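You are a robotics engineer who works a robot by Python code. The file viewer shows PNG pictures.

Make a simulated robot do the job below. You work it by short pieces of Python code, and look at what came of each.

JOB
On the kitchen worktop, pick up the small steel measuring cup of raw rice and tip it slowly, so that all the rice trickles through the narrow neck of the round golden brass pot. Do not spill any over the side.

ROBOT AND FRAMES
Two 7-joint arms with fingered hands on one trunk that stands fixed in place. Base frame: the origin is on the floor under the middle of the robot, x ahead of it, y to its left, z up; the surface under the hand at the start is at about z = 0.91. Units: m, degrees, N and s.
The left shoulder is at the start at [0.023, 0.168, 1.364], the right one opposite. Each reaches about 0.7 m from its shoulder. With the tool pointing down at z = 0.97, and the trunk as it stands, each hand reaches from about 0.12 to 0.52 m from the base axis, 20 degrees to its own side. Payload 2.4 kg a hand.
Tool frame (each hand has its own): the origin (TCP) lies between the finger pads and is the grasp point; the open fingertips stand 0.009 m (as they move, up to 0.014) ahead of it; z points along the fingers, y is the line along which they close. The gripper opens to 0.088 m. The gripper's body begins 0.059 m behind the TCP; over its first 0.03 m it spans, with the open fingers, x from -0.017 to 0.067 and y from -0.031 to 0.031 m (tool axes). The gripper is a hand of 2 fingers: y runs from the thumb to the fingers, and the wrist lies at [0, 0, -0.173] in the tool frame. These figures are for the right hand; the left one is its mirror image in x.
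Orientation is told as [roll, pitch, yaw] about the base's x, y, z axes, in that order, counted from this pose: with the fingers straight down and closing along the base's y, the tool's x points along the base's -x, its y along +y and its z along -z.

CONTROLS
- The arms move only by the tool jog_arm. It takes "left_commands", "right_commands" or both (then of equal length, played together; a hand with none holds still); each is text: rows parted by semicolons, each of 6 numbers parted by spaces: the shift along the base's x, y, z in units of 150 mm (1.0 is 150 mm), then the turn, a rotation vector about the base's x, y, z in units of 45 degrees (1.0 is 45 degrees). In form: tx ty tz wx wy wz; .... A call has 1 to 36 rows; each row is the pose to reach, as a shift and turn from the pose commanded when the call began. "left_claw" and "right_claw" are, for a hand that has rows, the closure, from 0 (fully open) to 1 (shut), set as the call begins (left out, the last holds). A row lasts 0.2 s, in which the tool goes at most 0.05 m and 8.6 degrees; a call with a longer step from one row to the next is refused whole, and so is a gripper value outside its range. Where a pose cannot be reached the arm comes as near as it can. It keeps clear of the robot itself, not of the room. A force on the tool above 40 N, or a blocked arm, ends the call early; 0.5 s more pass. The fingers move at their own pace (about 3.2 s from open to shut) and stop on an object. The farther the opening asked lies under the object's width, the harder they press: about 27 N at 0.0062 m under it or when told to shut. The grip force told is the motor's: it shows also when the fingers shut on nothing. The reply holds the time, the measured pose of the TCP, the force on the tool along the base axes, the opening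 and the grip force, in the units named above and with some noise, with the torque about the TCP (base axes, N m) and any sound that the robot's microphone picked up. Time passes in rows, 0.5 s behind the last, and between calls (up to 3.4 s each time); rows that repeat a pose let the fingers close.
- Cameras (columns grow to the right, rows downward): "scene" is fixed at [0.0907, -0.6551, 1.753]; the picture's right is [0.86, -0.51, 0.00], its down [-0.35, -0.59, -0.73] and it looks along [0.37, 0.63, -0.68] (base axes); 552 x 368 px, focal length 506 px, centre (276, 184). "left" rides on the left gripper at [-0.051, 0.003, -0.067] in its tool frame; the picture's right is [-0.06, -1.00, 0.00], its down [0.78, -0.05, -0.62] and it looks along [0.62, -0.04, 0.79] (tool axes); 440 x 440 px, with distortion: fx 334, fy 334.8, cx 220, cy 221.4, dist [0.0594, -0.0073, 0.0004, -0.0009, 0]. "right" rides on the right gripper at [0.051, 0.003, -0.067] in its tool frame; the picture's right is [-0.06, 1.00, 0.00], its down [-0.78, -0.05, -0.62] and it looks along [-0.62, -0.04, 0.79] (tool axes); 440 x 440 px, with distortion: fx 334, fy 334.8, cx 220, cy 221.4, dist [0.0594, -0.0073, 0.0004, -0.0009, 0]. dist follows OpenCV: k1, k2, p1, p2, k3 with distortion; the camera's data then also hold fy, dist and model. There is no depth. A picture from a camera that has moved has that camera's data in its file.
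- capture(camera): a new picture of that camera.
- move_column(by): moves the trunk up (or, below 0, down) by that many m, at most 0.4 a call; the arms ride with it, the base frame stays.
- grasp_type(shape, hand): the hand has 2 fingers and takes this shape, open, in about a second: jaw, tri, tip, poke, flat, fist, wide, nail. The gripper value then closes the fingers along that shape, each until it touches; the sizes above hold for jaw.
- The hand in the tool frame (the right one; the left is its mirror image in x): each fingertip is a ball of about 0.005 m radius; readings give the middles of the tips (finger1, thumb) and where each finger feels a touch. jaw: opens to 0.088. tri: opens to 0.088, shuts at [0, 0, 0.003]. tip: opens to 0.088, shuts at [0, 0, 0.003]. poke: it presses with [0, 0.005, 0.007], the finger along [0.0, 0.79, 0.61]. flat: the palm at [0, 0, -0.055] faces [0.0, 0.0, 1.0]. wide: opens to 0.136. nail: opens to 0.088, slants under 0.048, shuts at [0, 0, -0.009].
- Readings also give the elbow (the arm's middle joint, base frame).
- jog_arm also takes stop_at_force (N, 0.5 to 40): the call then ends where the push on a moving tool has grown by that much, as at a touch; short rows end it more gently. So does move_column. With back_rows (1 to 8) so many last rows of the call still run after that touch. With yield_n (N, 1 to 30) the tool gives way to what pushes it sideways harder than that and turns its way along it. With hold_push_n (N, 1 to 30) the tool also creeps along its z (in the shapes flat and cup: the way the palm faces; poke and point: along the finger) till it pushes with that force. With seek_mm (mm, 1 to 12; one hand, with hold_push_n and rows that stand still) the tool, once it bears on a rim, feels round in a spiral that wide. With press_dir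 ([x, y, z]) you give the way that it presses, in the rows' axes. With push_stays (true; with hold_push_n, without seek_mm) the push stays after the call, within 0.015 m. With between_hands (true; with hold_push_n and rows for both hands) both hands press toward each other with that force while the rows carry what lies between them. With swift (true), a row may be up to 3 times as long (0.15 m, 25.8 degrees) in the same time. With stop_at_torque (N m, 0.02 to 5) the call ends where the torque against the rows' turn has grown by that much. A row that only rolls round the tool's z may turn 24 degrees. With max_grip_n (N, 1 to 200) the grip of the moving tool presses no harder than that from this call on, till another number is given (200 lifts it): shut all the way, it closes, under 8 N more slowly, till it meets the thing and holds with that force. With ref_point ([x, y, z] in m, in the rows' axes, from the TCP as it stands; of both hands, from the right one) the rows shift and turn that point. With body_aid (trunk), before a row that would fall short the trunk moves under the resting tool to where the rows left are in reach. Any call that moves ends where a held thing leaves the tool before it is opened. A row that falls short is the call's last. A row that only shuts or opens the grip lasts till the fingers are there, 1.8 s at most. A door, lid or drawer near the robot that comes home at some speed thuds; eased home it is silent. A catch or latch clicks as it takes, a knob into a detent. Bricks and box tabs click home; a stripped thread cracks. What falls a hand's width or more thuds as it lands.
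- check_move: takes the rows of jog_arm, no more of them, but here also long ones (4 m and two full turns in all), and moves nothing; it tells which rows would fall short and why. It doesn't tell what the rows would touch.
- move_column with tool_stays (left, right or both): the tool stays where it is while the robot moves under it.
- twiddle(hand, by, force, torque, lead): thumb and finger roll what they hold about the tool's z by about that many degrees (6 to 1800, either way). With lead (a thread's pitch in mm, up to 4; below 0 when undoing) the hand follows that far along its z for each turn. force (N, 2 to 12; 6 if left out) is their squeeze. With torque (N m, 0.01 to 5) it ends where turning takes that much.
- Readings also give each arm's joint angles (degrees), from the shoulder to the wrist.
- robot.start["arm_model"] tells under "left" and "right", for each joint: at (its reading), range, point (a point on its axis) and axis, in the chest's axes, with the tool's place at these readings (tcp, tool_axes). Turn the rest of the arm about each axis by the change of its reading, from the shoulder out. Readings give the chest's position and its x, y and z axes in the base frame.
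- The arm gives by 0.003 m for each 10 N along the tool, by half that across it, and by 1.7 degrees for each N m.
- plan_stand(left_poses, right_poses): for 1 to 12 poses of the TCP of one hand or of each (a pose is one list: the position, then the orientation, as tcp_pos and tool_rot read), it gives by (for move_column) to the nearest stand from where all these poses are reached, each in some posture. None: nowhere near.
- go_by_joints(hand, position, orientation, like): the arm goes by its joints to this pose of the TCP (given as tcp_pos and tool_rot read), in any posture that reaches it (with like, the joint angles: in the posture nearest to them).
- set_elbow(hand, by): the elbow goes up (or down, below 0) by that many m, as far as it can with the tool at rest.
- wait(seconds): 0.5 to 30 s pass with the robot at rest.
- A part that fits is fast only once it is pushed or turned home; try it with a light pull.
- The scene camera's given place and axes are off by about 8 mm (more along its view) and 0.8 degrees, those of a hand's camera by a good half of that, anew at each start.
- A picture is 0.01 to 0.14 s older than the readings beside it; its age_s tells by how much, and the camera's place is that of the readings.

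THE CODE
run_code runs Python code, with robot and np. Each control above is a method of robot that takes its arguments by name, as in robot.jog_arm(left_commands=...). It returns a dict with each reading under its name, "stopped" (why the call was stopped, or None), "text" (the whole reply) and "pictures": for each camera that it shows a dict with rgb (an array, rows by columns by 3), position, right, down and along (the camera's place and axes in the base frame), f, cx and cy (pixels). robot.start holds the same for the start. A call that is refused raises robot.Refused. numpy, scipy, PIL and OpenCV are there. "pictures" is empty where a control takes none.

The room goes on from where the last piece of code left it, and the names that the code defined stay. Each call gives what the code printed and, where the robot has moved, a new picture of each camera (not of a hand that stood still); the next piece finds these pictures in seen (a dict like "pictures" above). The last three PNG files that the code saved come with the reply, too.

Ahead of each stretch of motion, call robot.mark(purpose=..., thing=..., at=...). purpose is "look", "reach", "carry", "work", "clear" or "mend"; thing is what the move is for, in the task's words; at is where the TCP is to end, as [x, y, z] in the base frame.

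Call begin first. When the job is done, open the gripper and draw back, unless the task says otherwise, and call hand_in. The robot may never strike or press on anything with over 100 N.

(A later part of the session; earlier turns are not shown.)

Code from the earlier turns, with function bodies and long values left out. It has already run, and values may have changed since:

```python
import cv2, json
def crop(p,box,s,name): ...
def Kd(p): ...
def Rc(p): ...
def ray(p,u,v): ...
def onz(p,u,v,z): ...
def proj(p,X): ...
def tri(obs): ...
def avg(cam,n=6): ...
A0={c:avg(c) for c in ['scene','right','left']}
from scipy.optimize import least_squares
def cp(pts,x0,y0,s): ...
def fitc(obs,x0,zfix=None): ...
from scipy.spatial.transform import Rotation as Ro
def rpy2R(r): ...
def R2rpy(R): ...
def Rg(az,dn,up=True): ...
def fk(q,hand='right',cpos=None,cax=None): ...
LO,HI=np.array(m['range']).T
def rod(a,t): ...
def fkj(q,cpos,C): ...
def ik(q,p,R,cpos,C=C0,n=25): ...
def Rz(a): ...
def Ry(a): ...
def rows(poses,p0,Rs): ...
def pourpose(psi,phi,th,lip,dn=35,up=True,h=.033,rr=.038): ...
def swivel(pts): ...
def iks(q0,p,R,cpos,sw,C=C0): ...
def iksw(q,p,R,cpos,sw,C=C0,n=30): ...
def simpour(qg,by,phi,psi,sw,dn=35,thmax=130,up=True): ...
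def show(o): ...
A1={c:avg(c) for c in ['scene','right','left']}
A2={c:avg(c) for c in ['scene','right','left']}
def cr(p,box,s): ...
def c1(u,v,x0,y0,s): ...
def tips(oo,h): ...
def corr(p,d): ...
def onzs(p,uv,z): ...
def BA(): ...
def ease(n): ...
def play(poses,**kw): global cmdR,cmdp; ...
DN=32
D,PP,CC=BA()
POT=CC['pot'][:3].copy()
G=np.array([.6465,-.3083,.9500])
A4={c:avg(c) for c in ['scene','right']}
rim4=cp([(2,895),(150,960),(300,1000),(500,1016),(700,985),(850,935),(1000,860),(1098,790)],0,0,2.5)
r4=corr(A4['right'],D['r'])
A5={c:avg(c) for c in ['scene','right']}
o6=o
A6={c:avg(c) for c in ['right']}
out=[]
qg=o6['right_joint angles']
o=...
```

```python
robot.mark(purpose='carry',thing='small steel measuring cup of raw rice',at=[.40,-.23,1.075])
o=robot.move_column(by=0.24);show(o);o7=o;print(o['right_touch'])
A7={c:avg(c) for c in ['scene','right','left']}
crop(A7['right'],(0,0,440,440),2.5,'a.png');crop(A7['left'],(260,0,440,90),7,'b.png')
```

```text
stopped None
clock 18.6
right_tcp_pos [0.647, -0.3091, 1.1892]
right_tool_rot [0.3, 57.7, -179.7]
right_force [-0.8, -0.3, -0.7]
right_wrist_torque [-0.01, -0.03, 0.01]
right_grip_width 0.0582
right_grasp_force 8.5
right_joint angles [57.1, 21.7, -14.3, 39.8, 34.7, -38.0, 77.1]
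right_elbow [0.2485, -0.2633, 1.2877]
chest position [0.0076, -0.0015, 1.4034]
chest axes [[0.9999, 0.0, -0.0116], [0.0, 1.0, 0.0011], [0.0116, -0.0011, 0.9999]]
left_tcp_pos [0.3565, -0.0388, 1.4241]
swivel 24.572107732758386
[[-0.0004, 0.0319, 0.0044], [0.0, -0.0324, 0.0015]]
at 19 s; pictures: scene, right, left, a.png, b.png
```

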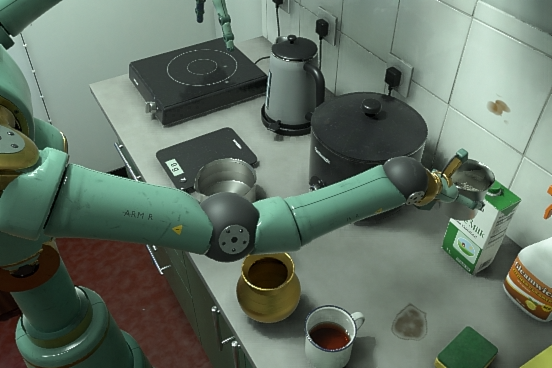

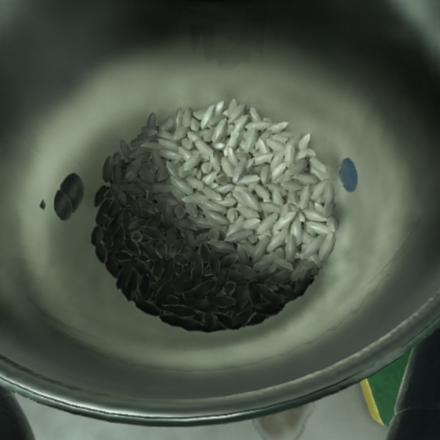

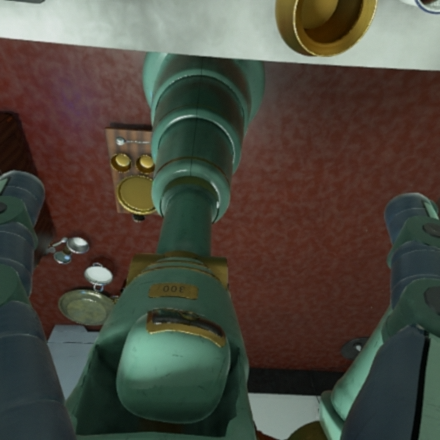

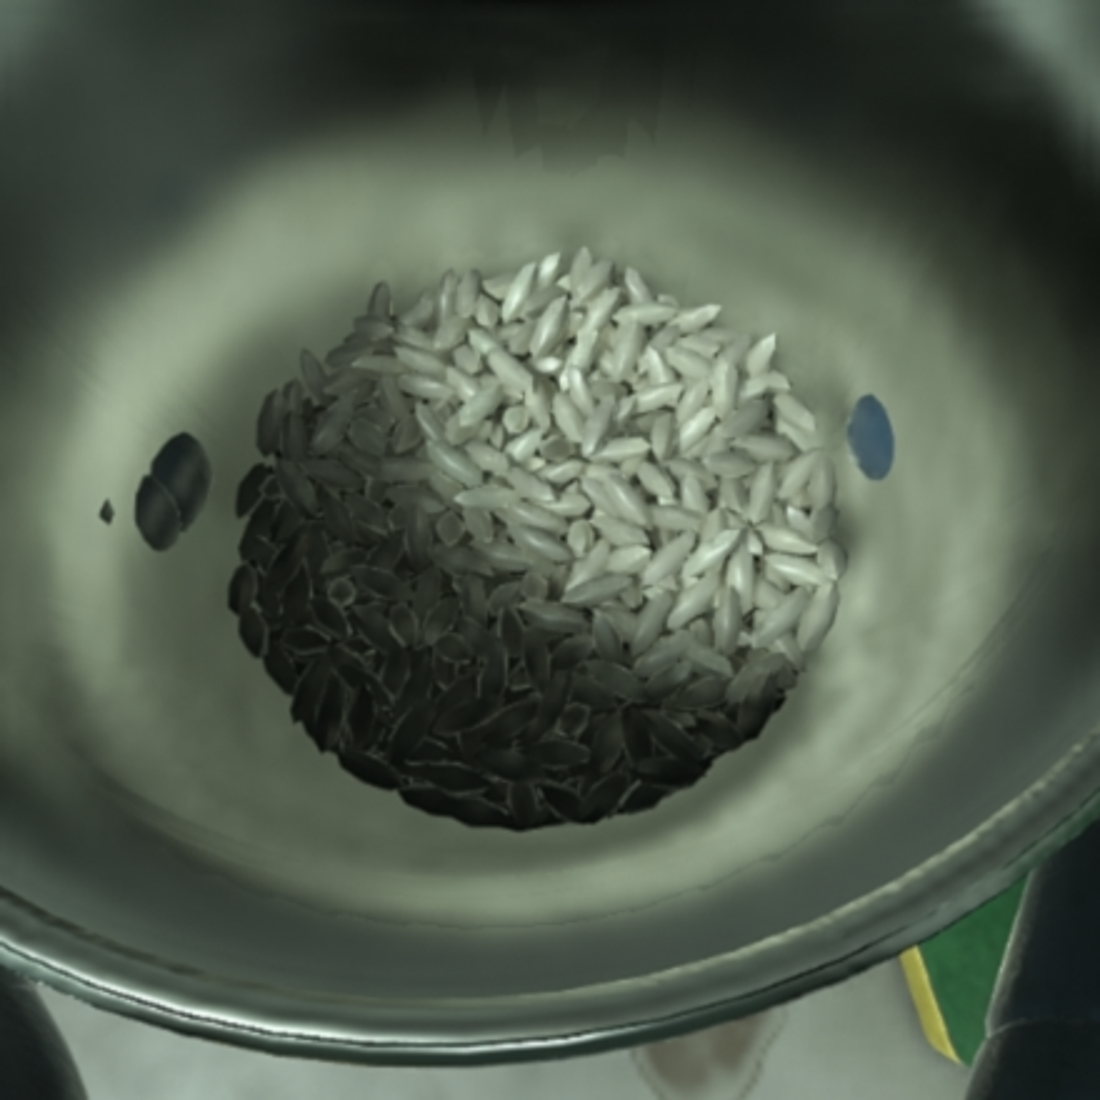

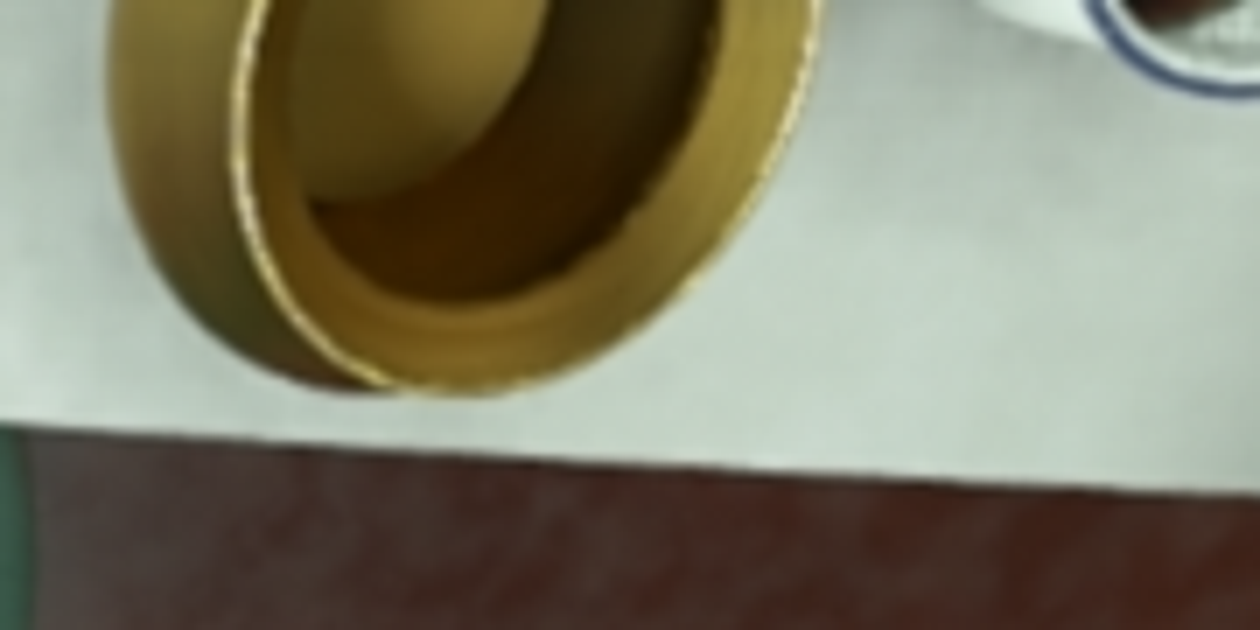

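```python
r1=corr(A1['right'],D['r']);l0=corr(A0['left'],D['l']);r0=corr(A0['right'],D['r']);sc=corr(A0['scene'],D['s']);l2=corr(A2['left'],D['l'])
nk1=cp([(335,760),(303,700),(300,630),(330,540),(400,468),(480,448)],0,270,4.5)
nk0=cp([(582,235),(610,295),(680,322),(760,295),(830,220),(856,130),(835,55)],200,0,4)
nkl=cp([(345,240),(410,325),(510,352),(620,325),(720,235),(785,120),(803,20)],260,0,7)
print('neck',fitc([(r1,nk1),(r0,nk0),(l0,nkl)],[.36,-.172,1.01,.035]))
# cup in tool frame
Rgr=rpy2R([.35,57.85,-179.7]);tg=np.array([.6468,-.3076,.9498])
rimT0=Rgr.T@(np.array([.6486,-.3080,.9857])-tg);axT0=Rgr.T@np.array([0,0,1.])
camT=dict(r4);camT['position']=Rgr.T@(r4['position']-tg)
for k in ['right','down','along']: camT[k]=Rgr.T@r4[k]
def rimfit(pts,ref=None):
    K,d=Kd(camT);x=cv2.undistortPoints(np.array(pts,float)[:,None],K,d)[:,0];r=np.c_[x,np.ones(len(x))]@Rc(camT);o=camT['position'];pv=np.array([0,0,.0025])
    def pose(q):
        R=Ry(q[0]);return pv+R@(rimT0-pv)+[0,q[1],0],R@axT0
    def f(q):
        c,a=pose(q);X=o+r*(((c-o)@a)/(r@a))[:,None];return np.linalg.norm(X-c,axis=1)-.038
    s=least_squares(f,[0,0.],x_scale=[1,.001]);return s.x,np.abs(s.fun).max(),*pose(s.x)
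print(rimfit(rim4))
rim7=cp([(2,940),(150,1003),(300,1037),(450,1045),(700,1005),(850,945),(1000,860),(1098,785)],0,0,2.5)
x,e,rimT,axT=rimfit(rim7);print(x,e,rimT,axT)
PSI,PHI=75,50
def cupframe(rimT,axT):
    f=np.array([0,0,1.]);f=f-axT*(f@axT);f/=np.linalg.norm(f);return np.column_stack([f,np.cross(axT,f),axT])  # cup axes in tool
def ppose(th,back,hz,psi=None,phi=None):
    psi=PSI if psi is None else psi;phi=PHI if phi is None else phi
    a=np.radians(psi+phi);d=np.array([np.cos(a),np.sin(a),0]);Rt=rod(np.cross([0,0,1.],d),np.radians(th))
    R=Rt@Rz(psi)@cupframe(rimT,axT).T
    lip=POT-d*back+[0,0,hz];c=lip-Rt@d*.038
    return c-R@rimT,R
def clouds():
    F=cupframe(rimT,axT);an=np.linspace(0,2*np.pi,72,endpoint=False);P=[]
    for h in np.r_[0,.002,np.linspace(.005,.076,20)]:
        r=np.interp(h,[0,.002,.007,.076],[.039,.039,.0362,.031]);P.append(np.c_[r*np.cos(an),r*np.sin(an),-h+0*an])
    cup=np.c_[np.vstack(P)@F.T+rimT,np.zeros(72*22)]
    fing=np.array([[0,sg*np.interp(z,[-.06,-.022,.004],[.025,.040,.035]),z,np.interp(z,[-.06,-.01,.004],[.010,.009,.007])] for sg in [-1,1] for z in np.linspace(-.06,.004,14)])
    body=np.array([[0,y,z,.02] for y in [-.015,0,.015] for z in [-.072,-.085]]+[[0,0,z,.033] for z in [-.11,-.14,-.173]]+[[-.03,0,z,.025] for z in [-.1,-.13]])
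    cam=np.array([[.055,.003,-.072,.014],[.04,0,-.08,.01],[.025,0,-.085,.01]])
    return dict(cup=cup,fing=fing,body=body,cam=cam)
zz=np.linspace(.91,1.030,121);prof=np.c_[np.interp(zz,[.91,.93,.955,.985,1.012,1.028,1.030],[.04,.057,.063,.054,.038,.0475,.0475]),zz]
def clear(p,R):
    o={}
    for k,c in CL.items():
        X=c[:,:3]@R.T+p;q=np.c_[np.linalg.norm(X[:,:2]-POT[:2],axis=1),X[:,2]]
        o[k]=round(float((np.linalg.norm(q[:,None]-prof[None],axis=2).min(1)-c[:,3]).min())*1000,1)
    return o
CL=clouds()
TH=[0,20,40,50,60,70,80,90,100,110,120,130,140]
BK=[.05,.04,.028,.023,.019,.017,.016,.015,.014,.013,.012,.010,.008]
HZ=[.10,.075,.045,.033,.025,.018,.012,.007,.004,.003,.003,.004,.010]
from scipy.interpolate import PchipInterpolator as PI
fb,fh=PI(TH,BK),PI(TH,HZ)
def pp(th): return ppose(th,float(fb(th)),float(fh(th)))
for th in TH: print(th,pp(th)[0].round(3),clear(*pp(th)))
cmdp=np.array([.6468,-.3088,1.1895]);cmdR=Rg(0,DN)
from scipy.spatial.transform import Slerp
def carry(n=20,thE=45):
    pE,RE=pp(thE);out=[];R00=ppose(0,0,0,psi=0)[1];dR=Ro.from_matrix(R00.T@cmdR).as_rotvec()
    for s in ease(n):
        th=thE*np.clip((s-.55)/.45,0,1)**1.5
        R=ppose(th,0,0,psi=PSI*min(1,s*1.0))[1]@Ro.from_rotvec(dR*(1-s)).as_matrix()
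        p=cmdp+(pE-cmdp)*np.array([s,s,s**2]);out.append((p,R))
    return out
cs=carry(22)
print([min(clear(*x).values()) for x in cs])
print(max(np.degrees(Ro.from_matrix(a[1]@b[1].T).magnitude()) for a,b in zip(cs[1:],cs)))
print(robot.check_move(right_commands=rows(cs+[pp(t) for t in range(52,137,7)],cmdp,cmdR))['text'])
cpos=np.array(o7['chest position']);Cx=Ro.from_matrix(np.array(o7['chest axes']).T).as_matrix()
for sw in [None,25,40]:
    q=np.array(o7['right_joint angles'])
    for i,(p,R) in enumerate(cs+[pp(t) for t in range(50,136,5)]):
        q,e,pts=ik(q,p,R,cpos,Cx) if sw is None else iksw(q,p,R,cpos,sw,Cx)
        if i in [10,21,26,30,34,39]: print(sw,i,q.round(),round(e,4),round(swivel(pts)),pts[3].round(2),pts[5].round(2))
```

```text
neck (array([ 0.3599, -0.1733,  1.0141,  0.0355]), 0.0004)
(array([-3.83452321e-01,  7.68761780e-05]), np.float64(0.00011119510016893014), array([ 0.03148541,  0.00059369, -0.01736845]), array([ 0.85020015,  0.00325062, -0.52644956]))
[ 1.22829105 -0.00127482] 0.00012652447658405286 [ 0.03091412 -0.00075801 -0.01824617] [ 0.83505659  0.00325062 -0.55015446]
0 [ 0.41  -0.247  1.093] {'cup': 24.9, 'fing': 56.1, 'body': 111.7, 'cam': 146.9}
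20 [ 0.41  -0.247  1.084] {'cup': 25.0, 'fing': 39.0, 'body': 101.7, 'cam': 132.1}
40 [ 0.406 -0.24   1.072] {'cup': 18.1, 'fing': 20.5, 'body': 81.9, 'cam': 107.4}
50 [ 0.403 -0.235  1.069] {'cup': 13.0, 'fing': 15.0, 'body': 73.5, 'cam': 97.8}
60 [ 0.399 -0.23   1.071] {'cup': 10.6, 'fing': 12.8, 'body': 68.2, 'cam': 90.7}
70 [ 0.396 -0.226  1.072] {'cup': 9.4, 'fing': 12.1, 'body': 63.6, 'cam': 80.5}
80 [ 0.392 -0.221  1.074] {'cup': 9.1, 'fing': 12.1, 'body': 58.8, 'cam': 67.5}
90 [ 0.388 -0.215  1.076] {'cup': 9.7, 'fing': 12.4, 'body': 53.7, 'cam': 53.4}
100 [ 0.383 -0.208  1.078] {'cup': 12.5, 'fing': 14.3, 'body': 48.9, 'cam': 40.7}
110 [ 0.378 -0.2    1.082] {'cup': 17.3, 'fing': 18.4, 'body': 44.5, 'cam': 29.9}
120 [ 0.372 -0.192  1.084] {'cup': 21.6, 'fing': 22.7, 'body': 39.9, 'cam': 21.0}
130 [ 0.366 -0.183  1.087] {'cup': 21.6, 'fing': 25.7, 'body': 35.4, 'cam': 15.4}
140 [ 0.359 -0.174  1.092] {'cup': 24.4, 'fing': 32.2, 'body': 35.3, 'cam': 14.5}
[235.1, 233.9, 231.5, 227.7, 223.1, 217.9, 212.2, 197.8, 181.5, 164.2, 146.1, 127.6, 109.3, 91.7, 75.5, 61.7, 50.5, 39.9, 30.2, 22.4, 17.1, 15.4]
7.559597872542211
every row is in reach
right fingertips at the last pose, as now bent (base frame): [[0.372, -0.15, 1.108], [0.356, -0.207, 1.071]]
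None 10 [ 32.  36.  -8.  70.  77. -60.  39.] 0.0 36 [ 0.16 -0.32  1.23] [ 0.41 -0.36  1.25]
None 21 [  6.  46. -15. 100.  59. -54.  12.] 0.0001 58 [ 0.07 -0.36  1.22] [ 0.31 -0.3   1.2 ]
None 26 [ -2.  41. -17. 113.  21. -51.  21.] 0.0 53 [ 0.04 -0.34  1.19] [ 0.27 -0.24  1.19]
None 30 [ -8.  33. -18. 116. -10. -49.  22.] 0.0 43 [ 0.02 -0.31  1.17] [ 0.24 -0.2   1.17]
None 34 [-13.  23. -19. 114. -43. -43.  25.] 0.0 29 [-0.01 -0.27  1.15] [ 0.22 -0.16  1.14]
None 39 [-16.  16. -22. 105. -91. -41.  44.] 0.0 17 [-0.03 -0.23  1.15] [ 0.2  -0.13  1.09]
25 10 [ 32.  30.   2.  70.  69. -66.  37.] 0.0 26 [ 0.17 -0.3   1.22] [ 0.41 -0.36  1.25]
25 21 [  4.  22.   8. 100.  46. -74.  -6.] 0.0 26 [ 0.07 -0.27  1.16] [ 0.31 -0.3   1.2 ]
25 26 [ -5.  19.   2. 113.  22. -60.  -7.] 0.0 25 [ 0.03 -0.25  1.15] [ 0.27 -0.24  1.19]
25 30 [-11.  18.  -6. 116.  -5. -47.   1.] 0.0 24 [-0.   -0.25  1.15] [ 0.24 -0.2   1.17]
25 34 [-15.  20. -16. 114. -42. -40.  20.] 0.0001 24 [-0.02 -0.25  1.15] [ 0.22 -0.16  1.14]
25 39 [-14.  22. -28. 105. -87. -47.  44.] 0.0 25 [-0.01 -0.25  1.15] [ 0.2  -0.13  1.09]
40 10 [ 33.  38. -11.  70.  80. -57.  39.] 0.0 41 [ 0.16 -0.33  1.23] [ 0.41 -0.36  1.25]
40 21 [  4.  33.  -1. 100.  53. -65.   2.] 0.0 40 [ 0.06 -0.32  1.18] [ 0.31 -0.3   1.2 ]
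40 26 [ -5.  30.  -7. 113.  22. -56.   7.] 0.0 39 [ 0.03 -0.3   1.17] [ 0.27 -0.24  1.19]
40 30 [ -9.  30. -15. 116.  -9. -49.  18.] 0.0 39 [ 0.01 -0.3   1.17] [ 0.24 -0.2   1.17]
40 34 [-10.  31. -27. 114. -44. -49.  33.] 0.0 39 [ 0.01 -0.3   1.16] [ 0.22 -0.16  1.14]
40 39 [ -6.  31. -41. 105. -79. -59.  46.] 0.0001 39 [ 0.02 -0.29  1.16] [ 0.2  -0.13  1.09]
at 19 s; pictures: scene
```

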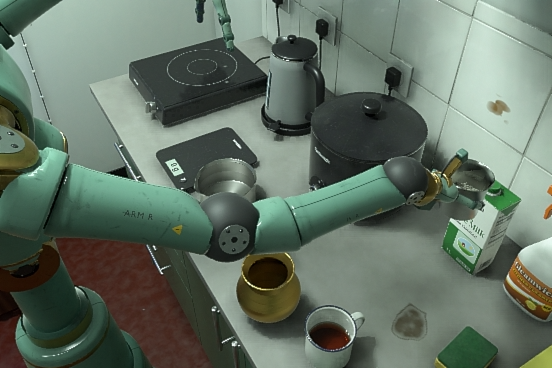

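```python
POT[:2]=[.3597,-.1729]
cs=carry(24,40)
robot.mark(purpose='carry',thing='small steel measuring cup of raw rice',at=cs[-1][0].tolist())
o=play(cs,right_claw=1,max_grip_n=15);show(o);o8=o;print(o['right_touch'])
def err(o):
    print('err mm',((np.array(o['right_tcp_pos'])-cmdp)*1000).round(1),'deg',np.degrees(Ro.from_matrix(rpy2R(o['right_tool_rot'])@cmdR.T).as_rotvec()).round(2))
err(o)
from PIL import ImageDraw
def view(o,n=4):
    A={c:avg(c,n) for c in ['scene','right','left']}
    p=np.array(o['right_tcp_pos']);R=rpy2R(o['right_tool_rot']);F=cupframe(rimT,axT);an=np.linspace(0,2*np.pi,24,endpoint=False)
    rim=(np.c_[.038*np.cos(an),.038*np.sin(an),0*an]@F.T+rimT)@R.T+p
    pr=POT+np.c_[.0463*np.cos(an),.0463*np.sin(an),0*an]
    for cam,box,s,nm in [('scene',(210,190,350,335),7,'b.png'),('left',(240,0,440,120),6,'c.png')]:
        im=cr(A[cam],box,s);d=ImageDraw.Draw(im);c=corr(A[cam],D[cam[0]])
        for X,col in [(rim,'red'),(pr,'cyan'),(POT,'cyan')]:
            for u,v in proj(c,X):
                u=(u+.5-box[0])*s;v=(v+.5-box[1])*s;d.ellipse([u-2,v-2,u+2,v+2],fill=col)
        im.save(nm)
    crop(A['right'],(0,0,440,440),2.5,'a.png');return A
A8=view(o)
```

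```text
stopped None
clock 24.4
right_tcp_pos [0.4057, -0.2403, 1.0728]
right_tool_rot [32.6, 24.2, -82.3]
right_force [0.1, -0.6, -2.1]
right_wrist_torque [0.01, 0.02, -0.02]
right_grip_width 0.0567
right_grasp_force 14.9
right_joint angles [7.0, 45.3, -12.9, 98.4, 64.4, -57.5, 9.4]
right_elbow [0.0685, -0.3569, 1.2135]
chest position [0.0049, -0.0027, 1.4033]
chest axes [[0.9999, 0.0, -0.0104], [0.0, 1.0, 0.0014], [0.0104, -0.0014, 0.9999]]
left_tcp_pos [0.3568, -0.0391, 1.4255]
swivel 56.198938714756004
[[0.0002, 0.0308, 0.004], [0.0004, -0.0326, 0.0004]]
err mm [-0.1 -0.2  0.7] deg [-0.06  0.18  0.13]
at 24 s; pictures: scene, right, b.png, c.png, a.png
```

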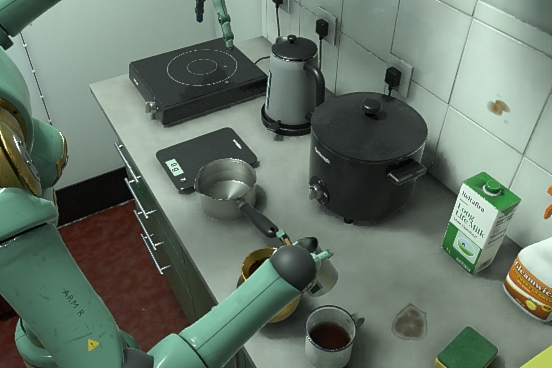

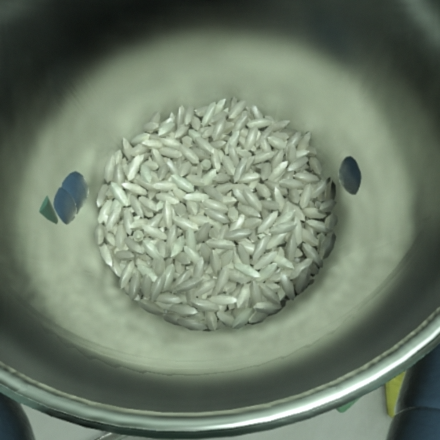

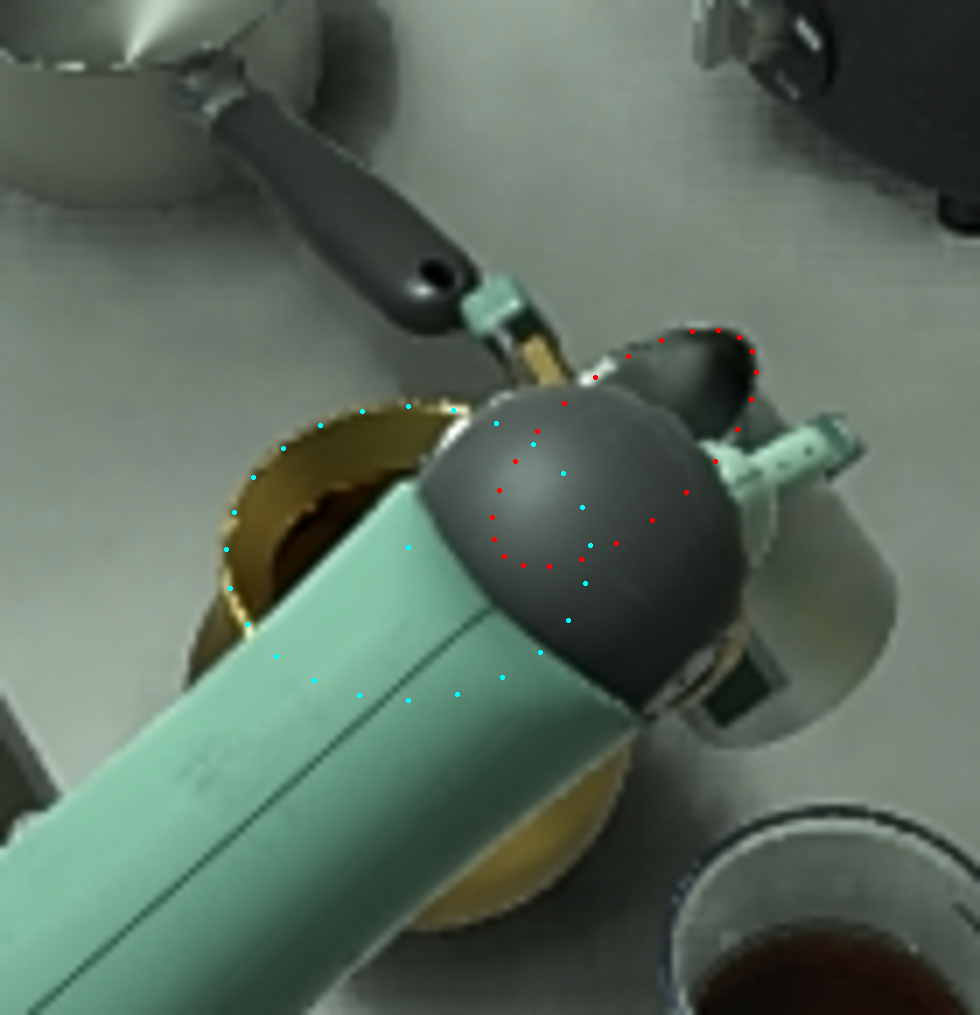

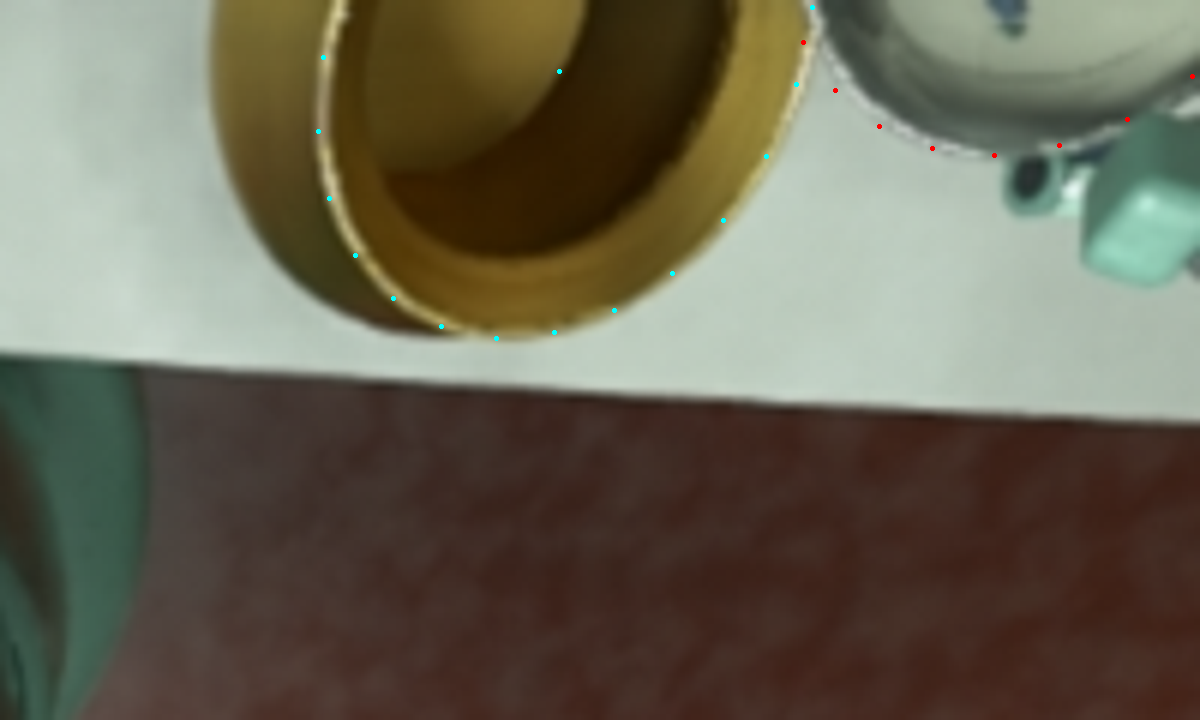

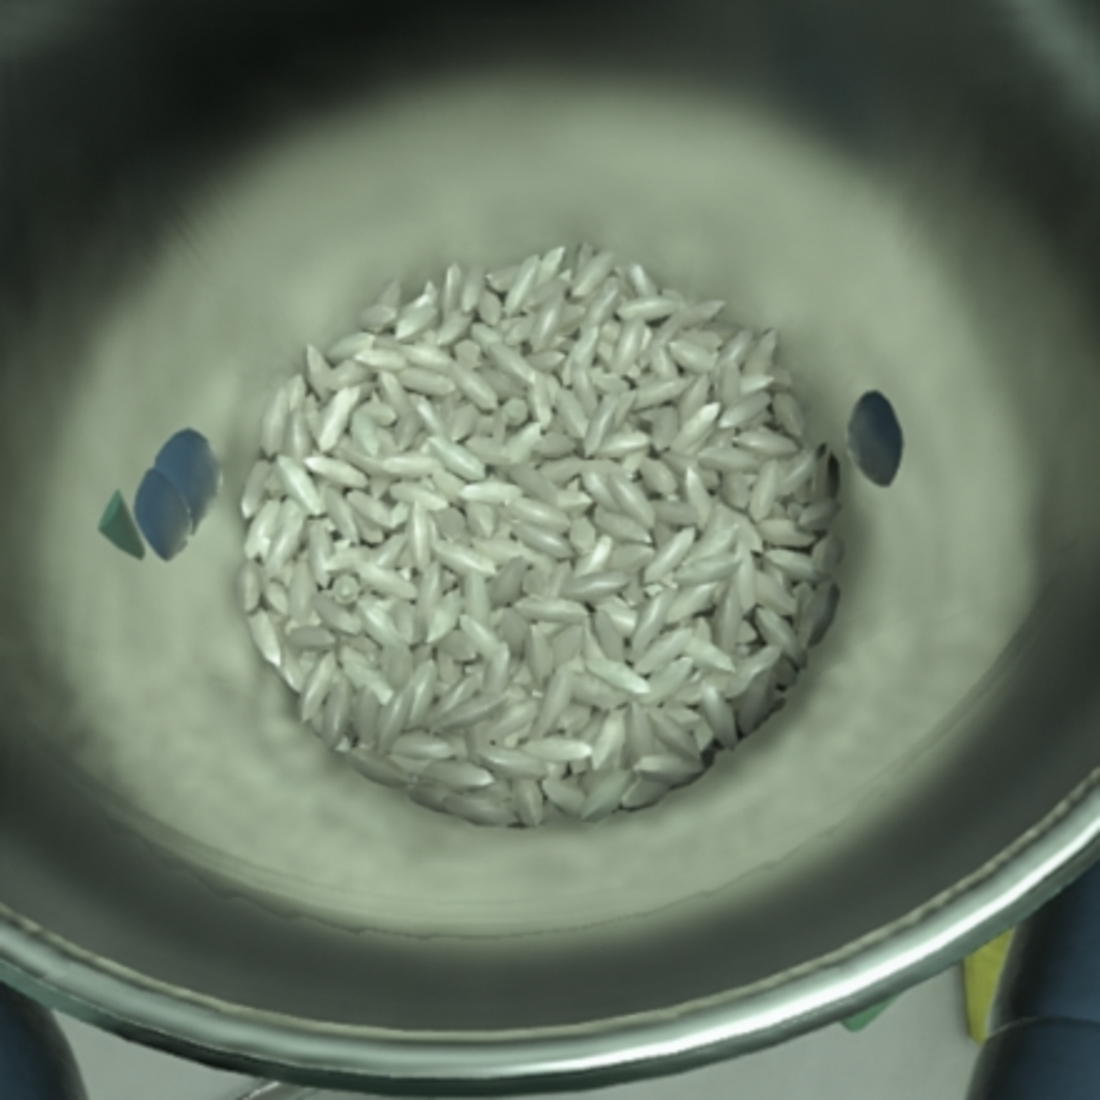

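```python
rim8=cp([(2,948),(150,1022),(300,1058),(470,1070),(700,1040),(850,982),(1000,897),(1098,825)],0,0,2.5)
x,e,rimT,axT=rimfit(rim8);print(x,e);CL=clouds()
def tip(a,b,n):
    global cmdp,cmdR
    pa,Ra=pp(a);dp=cmdp-pa;dr=Ro.from_matrix(cmdR@Ra.T).as_rotvec();ps=[]
    for i in range(1,n+1):
        p,R=pp(a+(b-a)*i/n);w=max(0,1-i/min(n,10));ps.append((p+dp*w,Ro.from_rotvec(dr*w).as_matrix()@R))
    print('min clear',min(min(clear(*x).values()) for x in ps))
    return play(ps)
robot.mark(purpose='work',thing='raw rice from the measuring cup into the round golden brass pot',at=pp(125)[0].tolist())
o=tip(40,70,25);show(o);err(o);A9=view(o)
```

```text
[ 2.84721754e+00 -6.31668578e-04] 0.00010023455336088255
min clear 9.4
stopped None
clock 29.7
right_tcp_pos [0.3958, -0.2268, 1.0714]
right_tool_rot [46.2, -3.8, -80.8]
right_force [0.6, -0.1, -2.1]
right_wrist_torque [0.04, 0.01, 0.02]
right_grip_width 0.0563
right_grasp_force 14.5
right_joint angles [-2.8, 39.6, -15.5, 113.8, 17.9, -53.1, 21.3]
right_elbow [0.0353, -0.3346, 1.1895]
chest position [0.0045, -0.0024, 1.4033]
chest axes [[0.9999, 0.0, -0.0101], [0.0, 1.0, 0.0012], [0.0101, -0.0012, 0.9999]]
left_tcp_pos [0.3566, -0.0391, 1.4256]
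swivel 50.75804236189694
err mm [ 0.3 -0.7 -0.3] deg [ 0.17 -0.01  0.17]
at 32 s; pictures: scene, right, b.png, c.png, a.png
```

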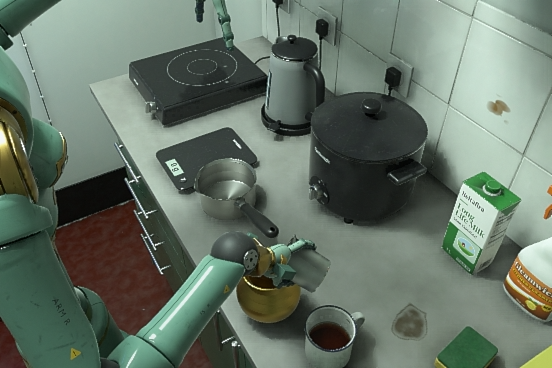

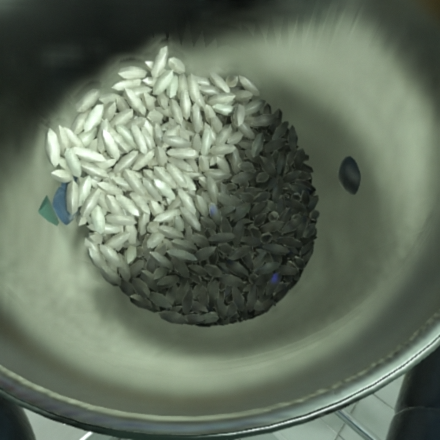

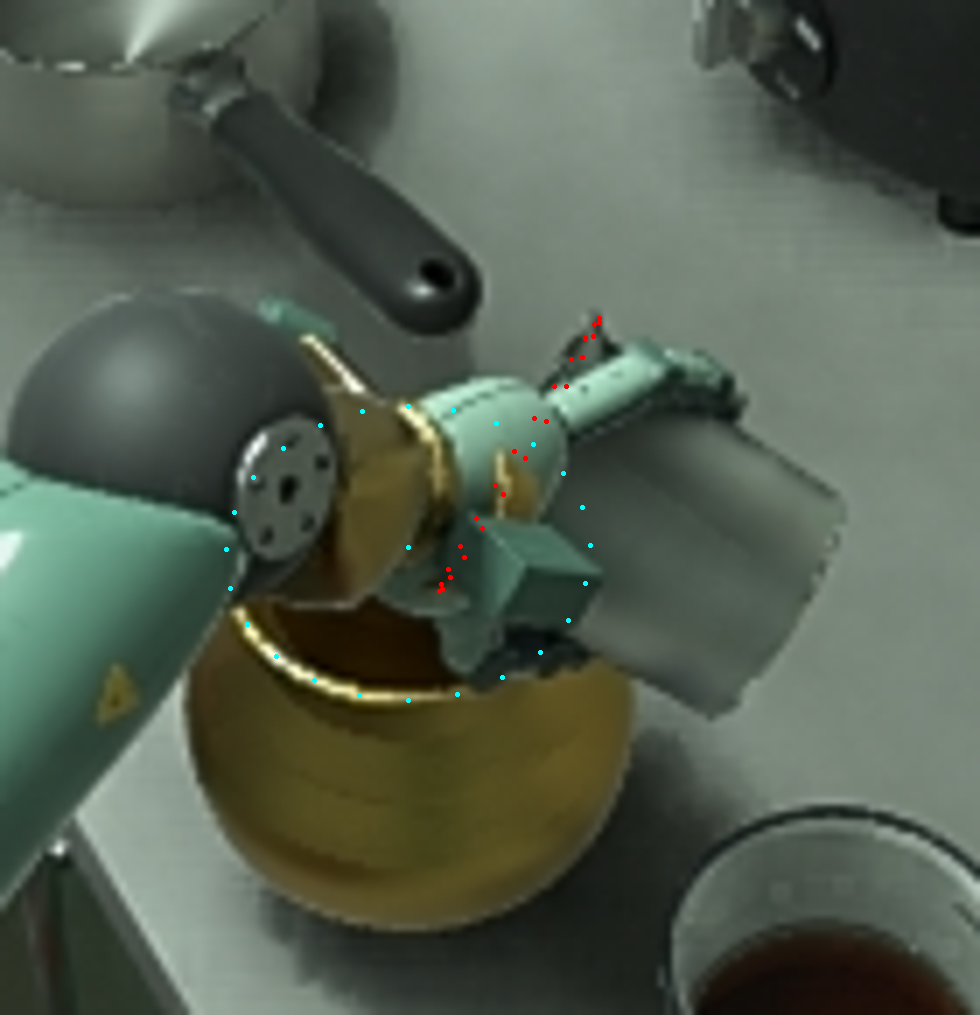

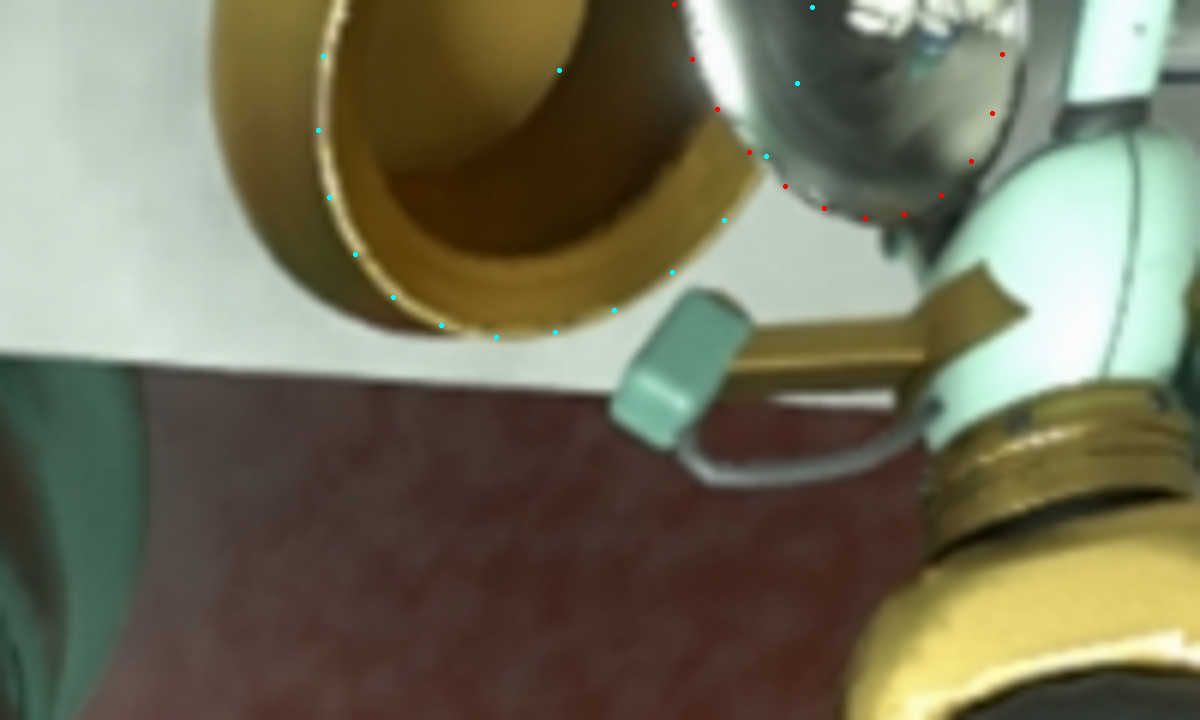

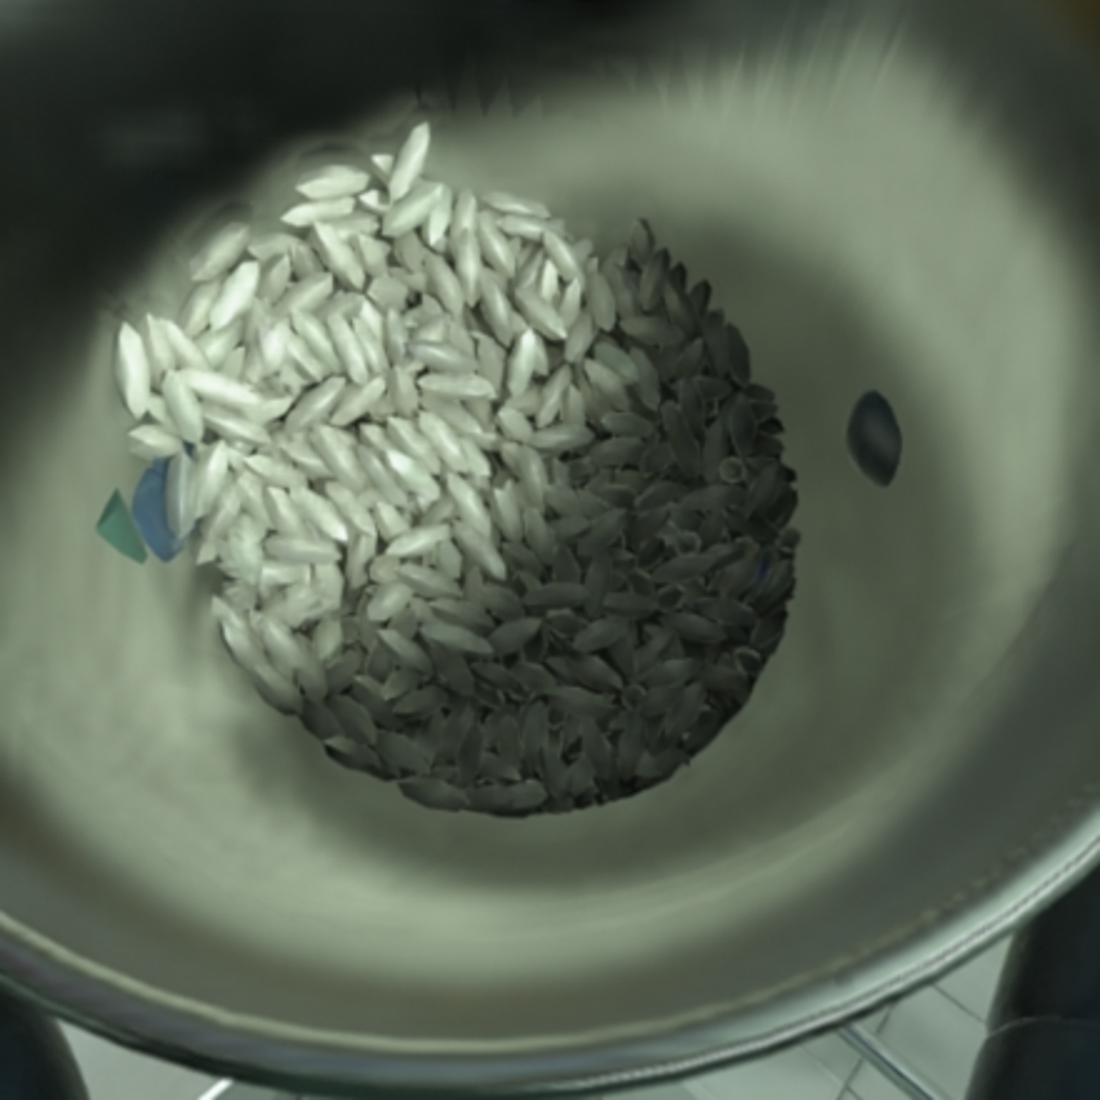

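```python
rim9=cp([(2,957),(150,1032),(300,1068),(470,1080),(700,1050),(850,993),(1000,908),(1098,836)],0,0,2.5)
x,e,rimT,axT=rimfit(rim9);print(x,e);CL=clouds()
BK=[.05,.04,.028,.023,.019,.017,.015,.013,.012,.012,.012,.010,.008]
HZ=[.10,.075,.045,.033,.025,.018,.0115,.0055,.001,-.001,.000,.004,.010]
fb,fh=PI(TH,BK),PI(TH,HZ)
o=tip(70,90,25);show(o);err(o);A10=view(o)
```

```text
[ 3.54019602e+00 -6.26509847e-04] 9.128971524349772e-05
min clear 8.3
stopped None
clock 38.2
right_tcp_pos [0.3855, -0.2124, 1.0735]
right_tool_rot [55.6, -22.2, -83.6]
right_force [0.2, -0.6, -1.4]
right_wrist_torque [0.0, 0.02, 0.0]
right_grip_width 0.0563
right_grasp_force 14.9
right_joint angles [-8.9, 30.4, -18.0, 116.6, -15.2, -50.8, 22.6]
right_elbow [0.0089, -0.2976, 1.1666]
chest position [0.0058, -0.0006, 1.4031]
chest axes [[0.9999, 0.0, -0.01], [0.0, 1.0, 0.0009], [0.01, -0.0009, 0.9999]]
left_tcp_pos [0.3566, -0.039, 1.4255]
swivel 39.201634208177964
err mm [-1.2  1.1 -0.3] deg [0.01 0.07 0.05]
at 40 s; pictures: scene, right, b.png, c.png, a.png
```

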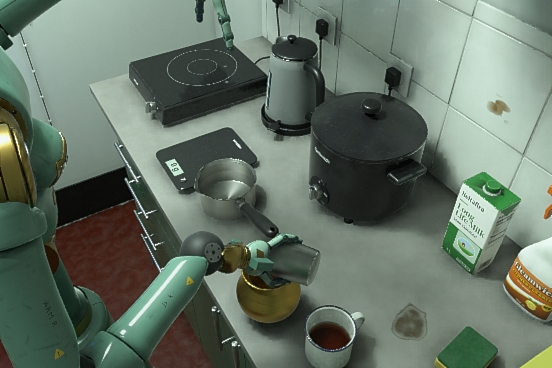

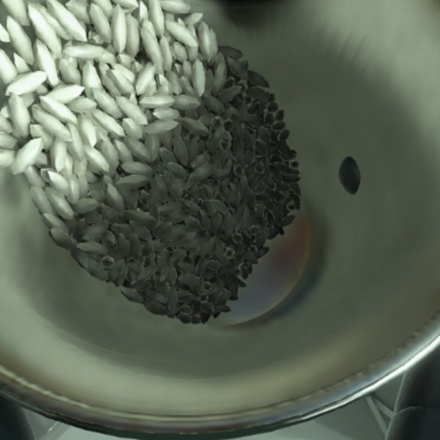

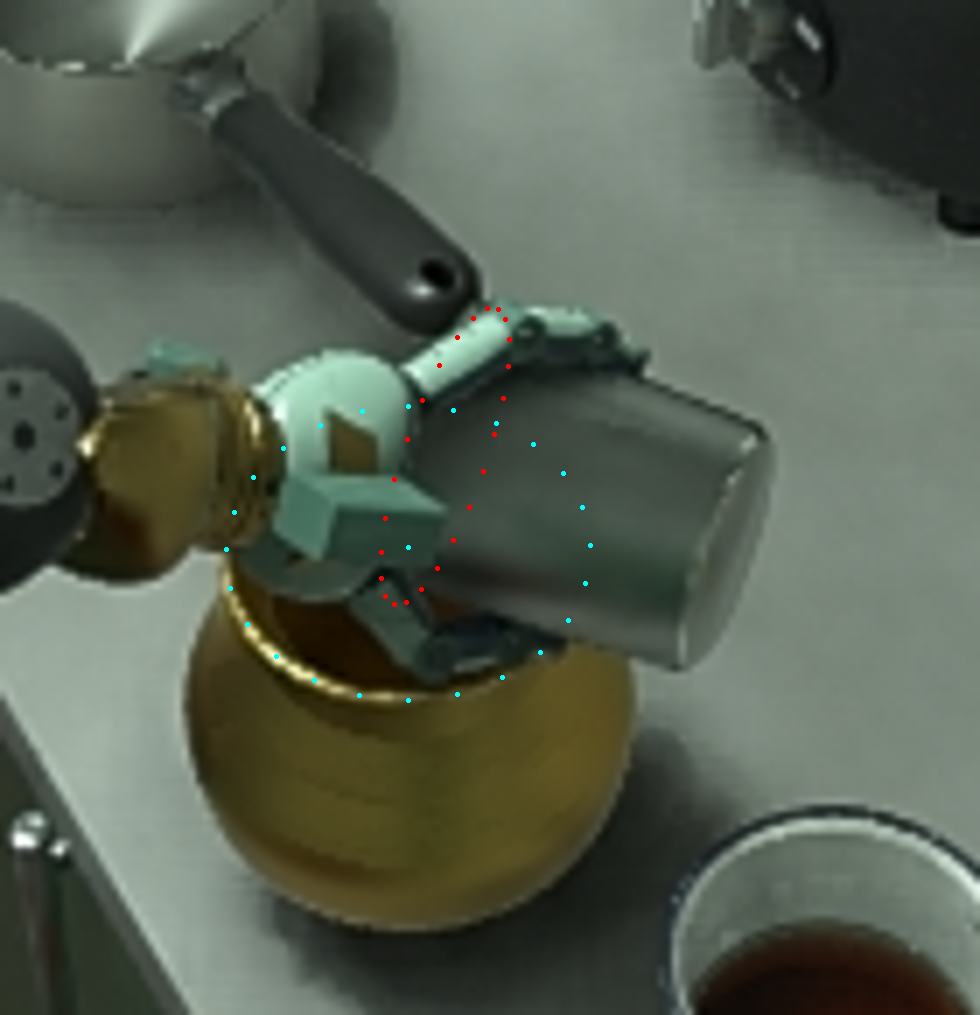

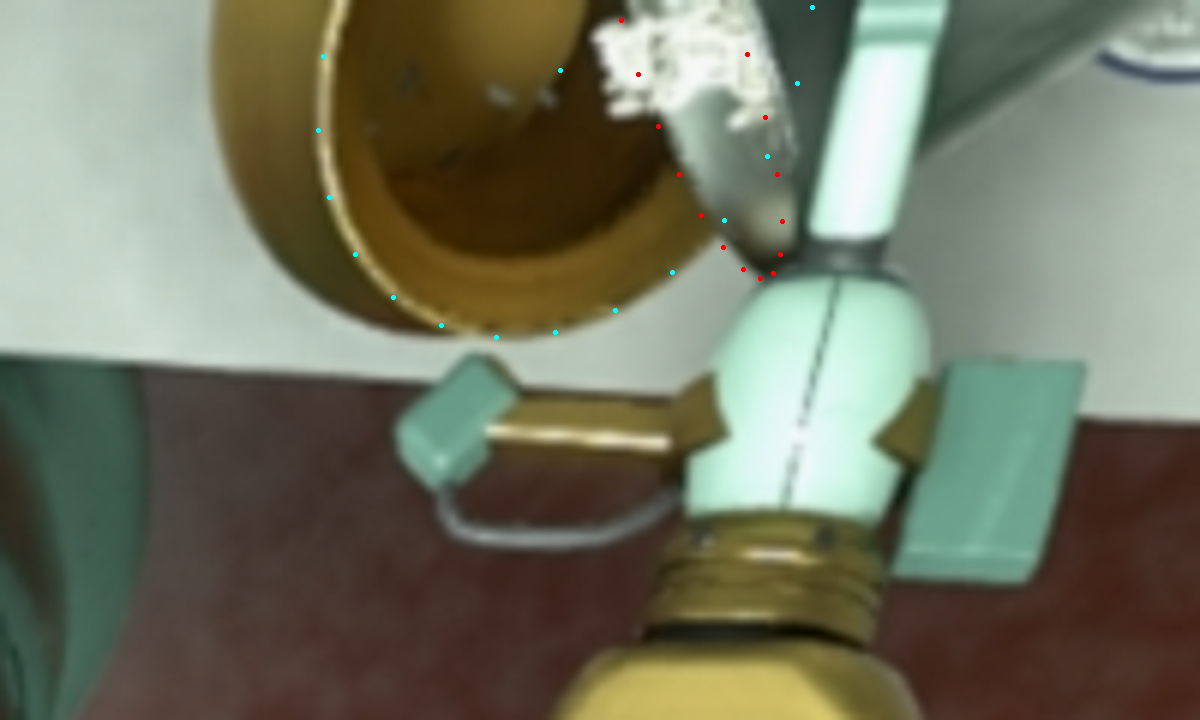

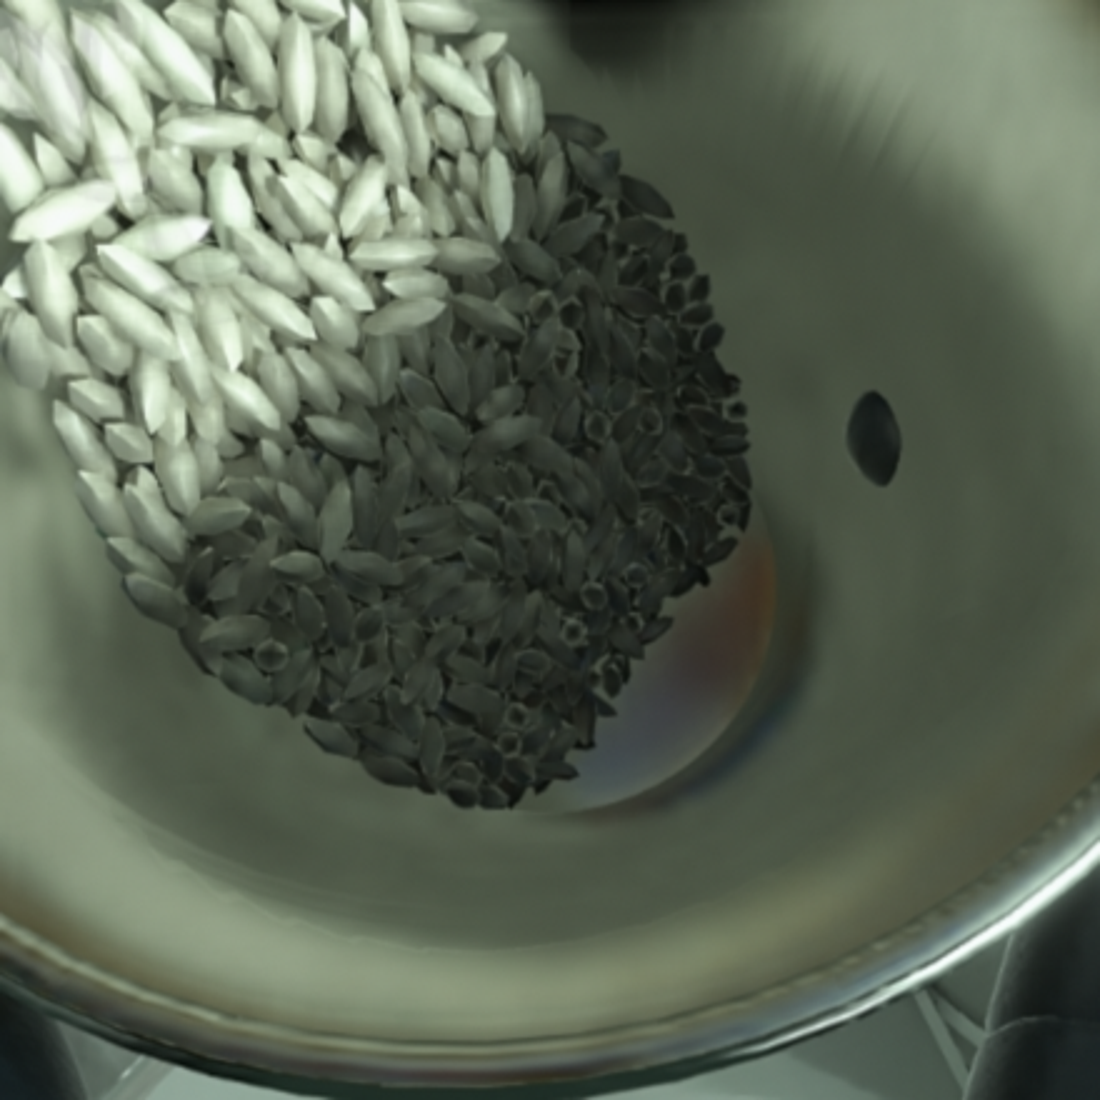

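```python
ck=robot.check_move(right_commands=rows([pp(t) for t in range(92,137,2)],cmdp,cmdR))['text'];print(ck)
if ck.startswith('every row'):
    o=tip(90,104,36);show(o);err(o);A11=view(o,2)
```

```text
every row is in reach
right fingertips at the last pose, as now bent (base frame): [[0.372, -0.151, 1.108], [0.357, -0.207, 1.072]]
min clear 8.4
stopped None
clock 51.7
right_tcp_pos [0.3786, -0.2029, 1.0761]
right_tool_rot [63.6, -34.1, -87.4]
right_force [0.2, -0.2, -1.2]
right_wrist_torque [-0.02, -0.01, -0.02]
right_grip_width 0.0563
right_grasp_force 15.0
right_joint angles [-12.4, 24.5, -19.7, 114.3, -38.2, -45.9, 25.7]
right_elbow [-0.0069, -0.2744, 1.1536]
chest position [0.0064, -0.0014, 1.403]
chest axes [[1.0, 0.0, -0.0099], [0.0, 1.0, 0.0008], [0.0099, -0.0008, 1.0]]
left_tcp_pos [0.3567, -0.0388, 1.4255]
swivel 30.721204191074744
err mm [-1.5  1.1  0.4] deg [0.18 0.13 0.05]
at 53 s; pictures: scene, right, b.png, c.png, a.png
```

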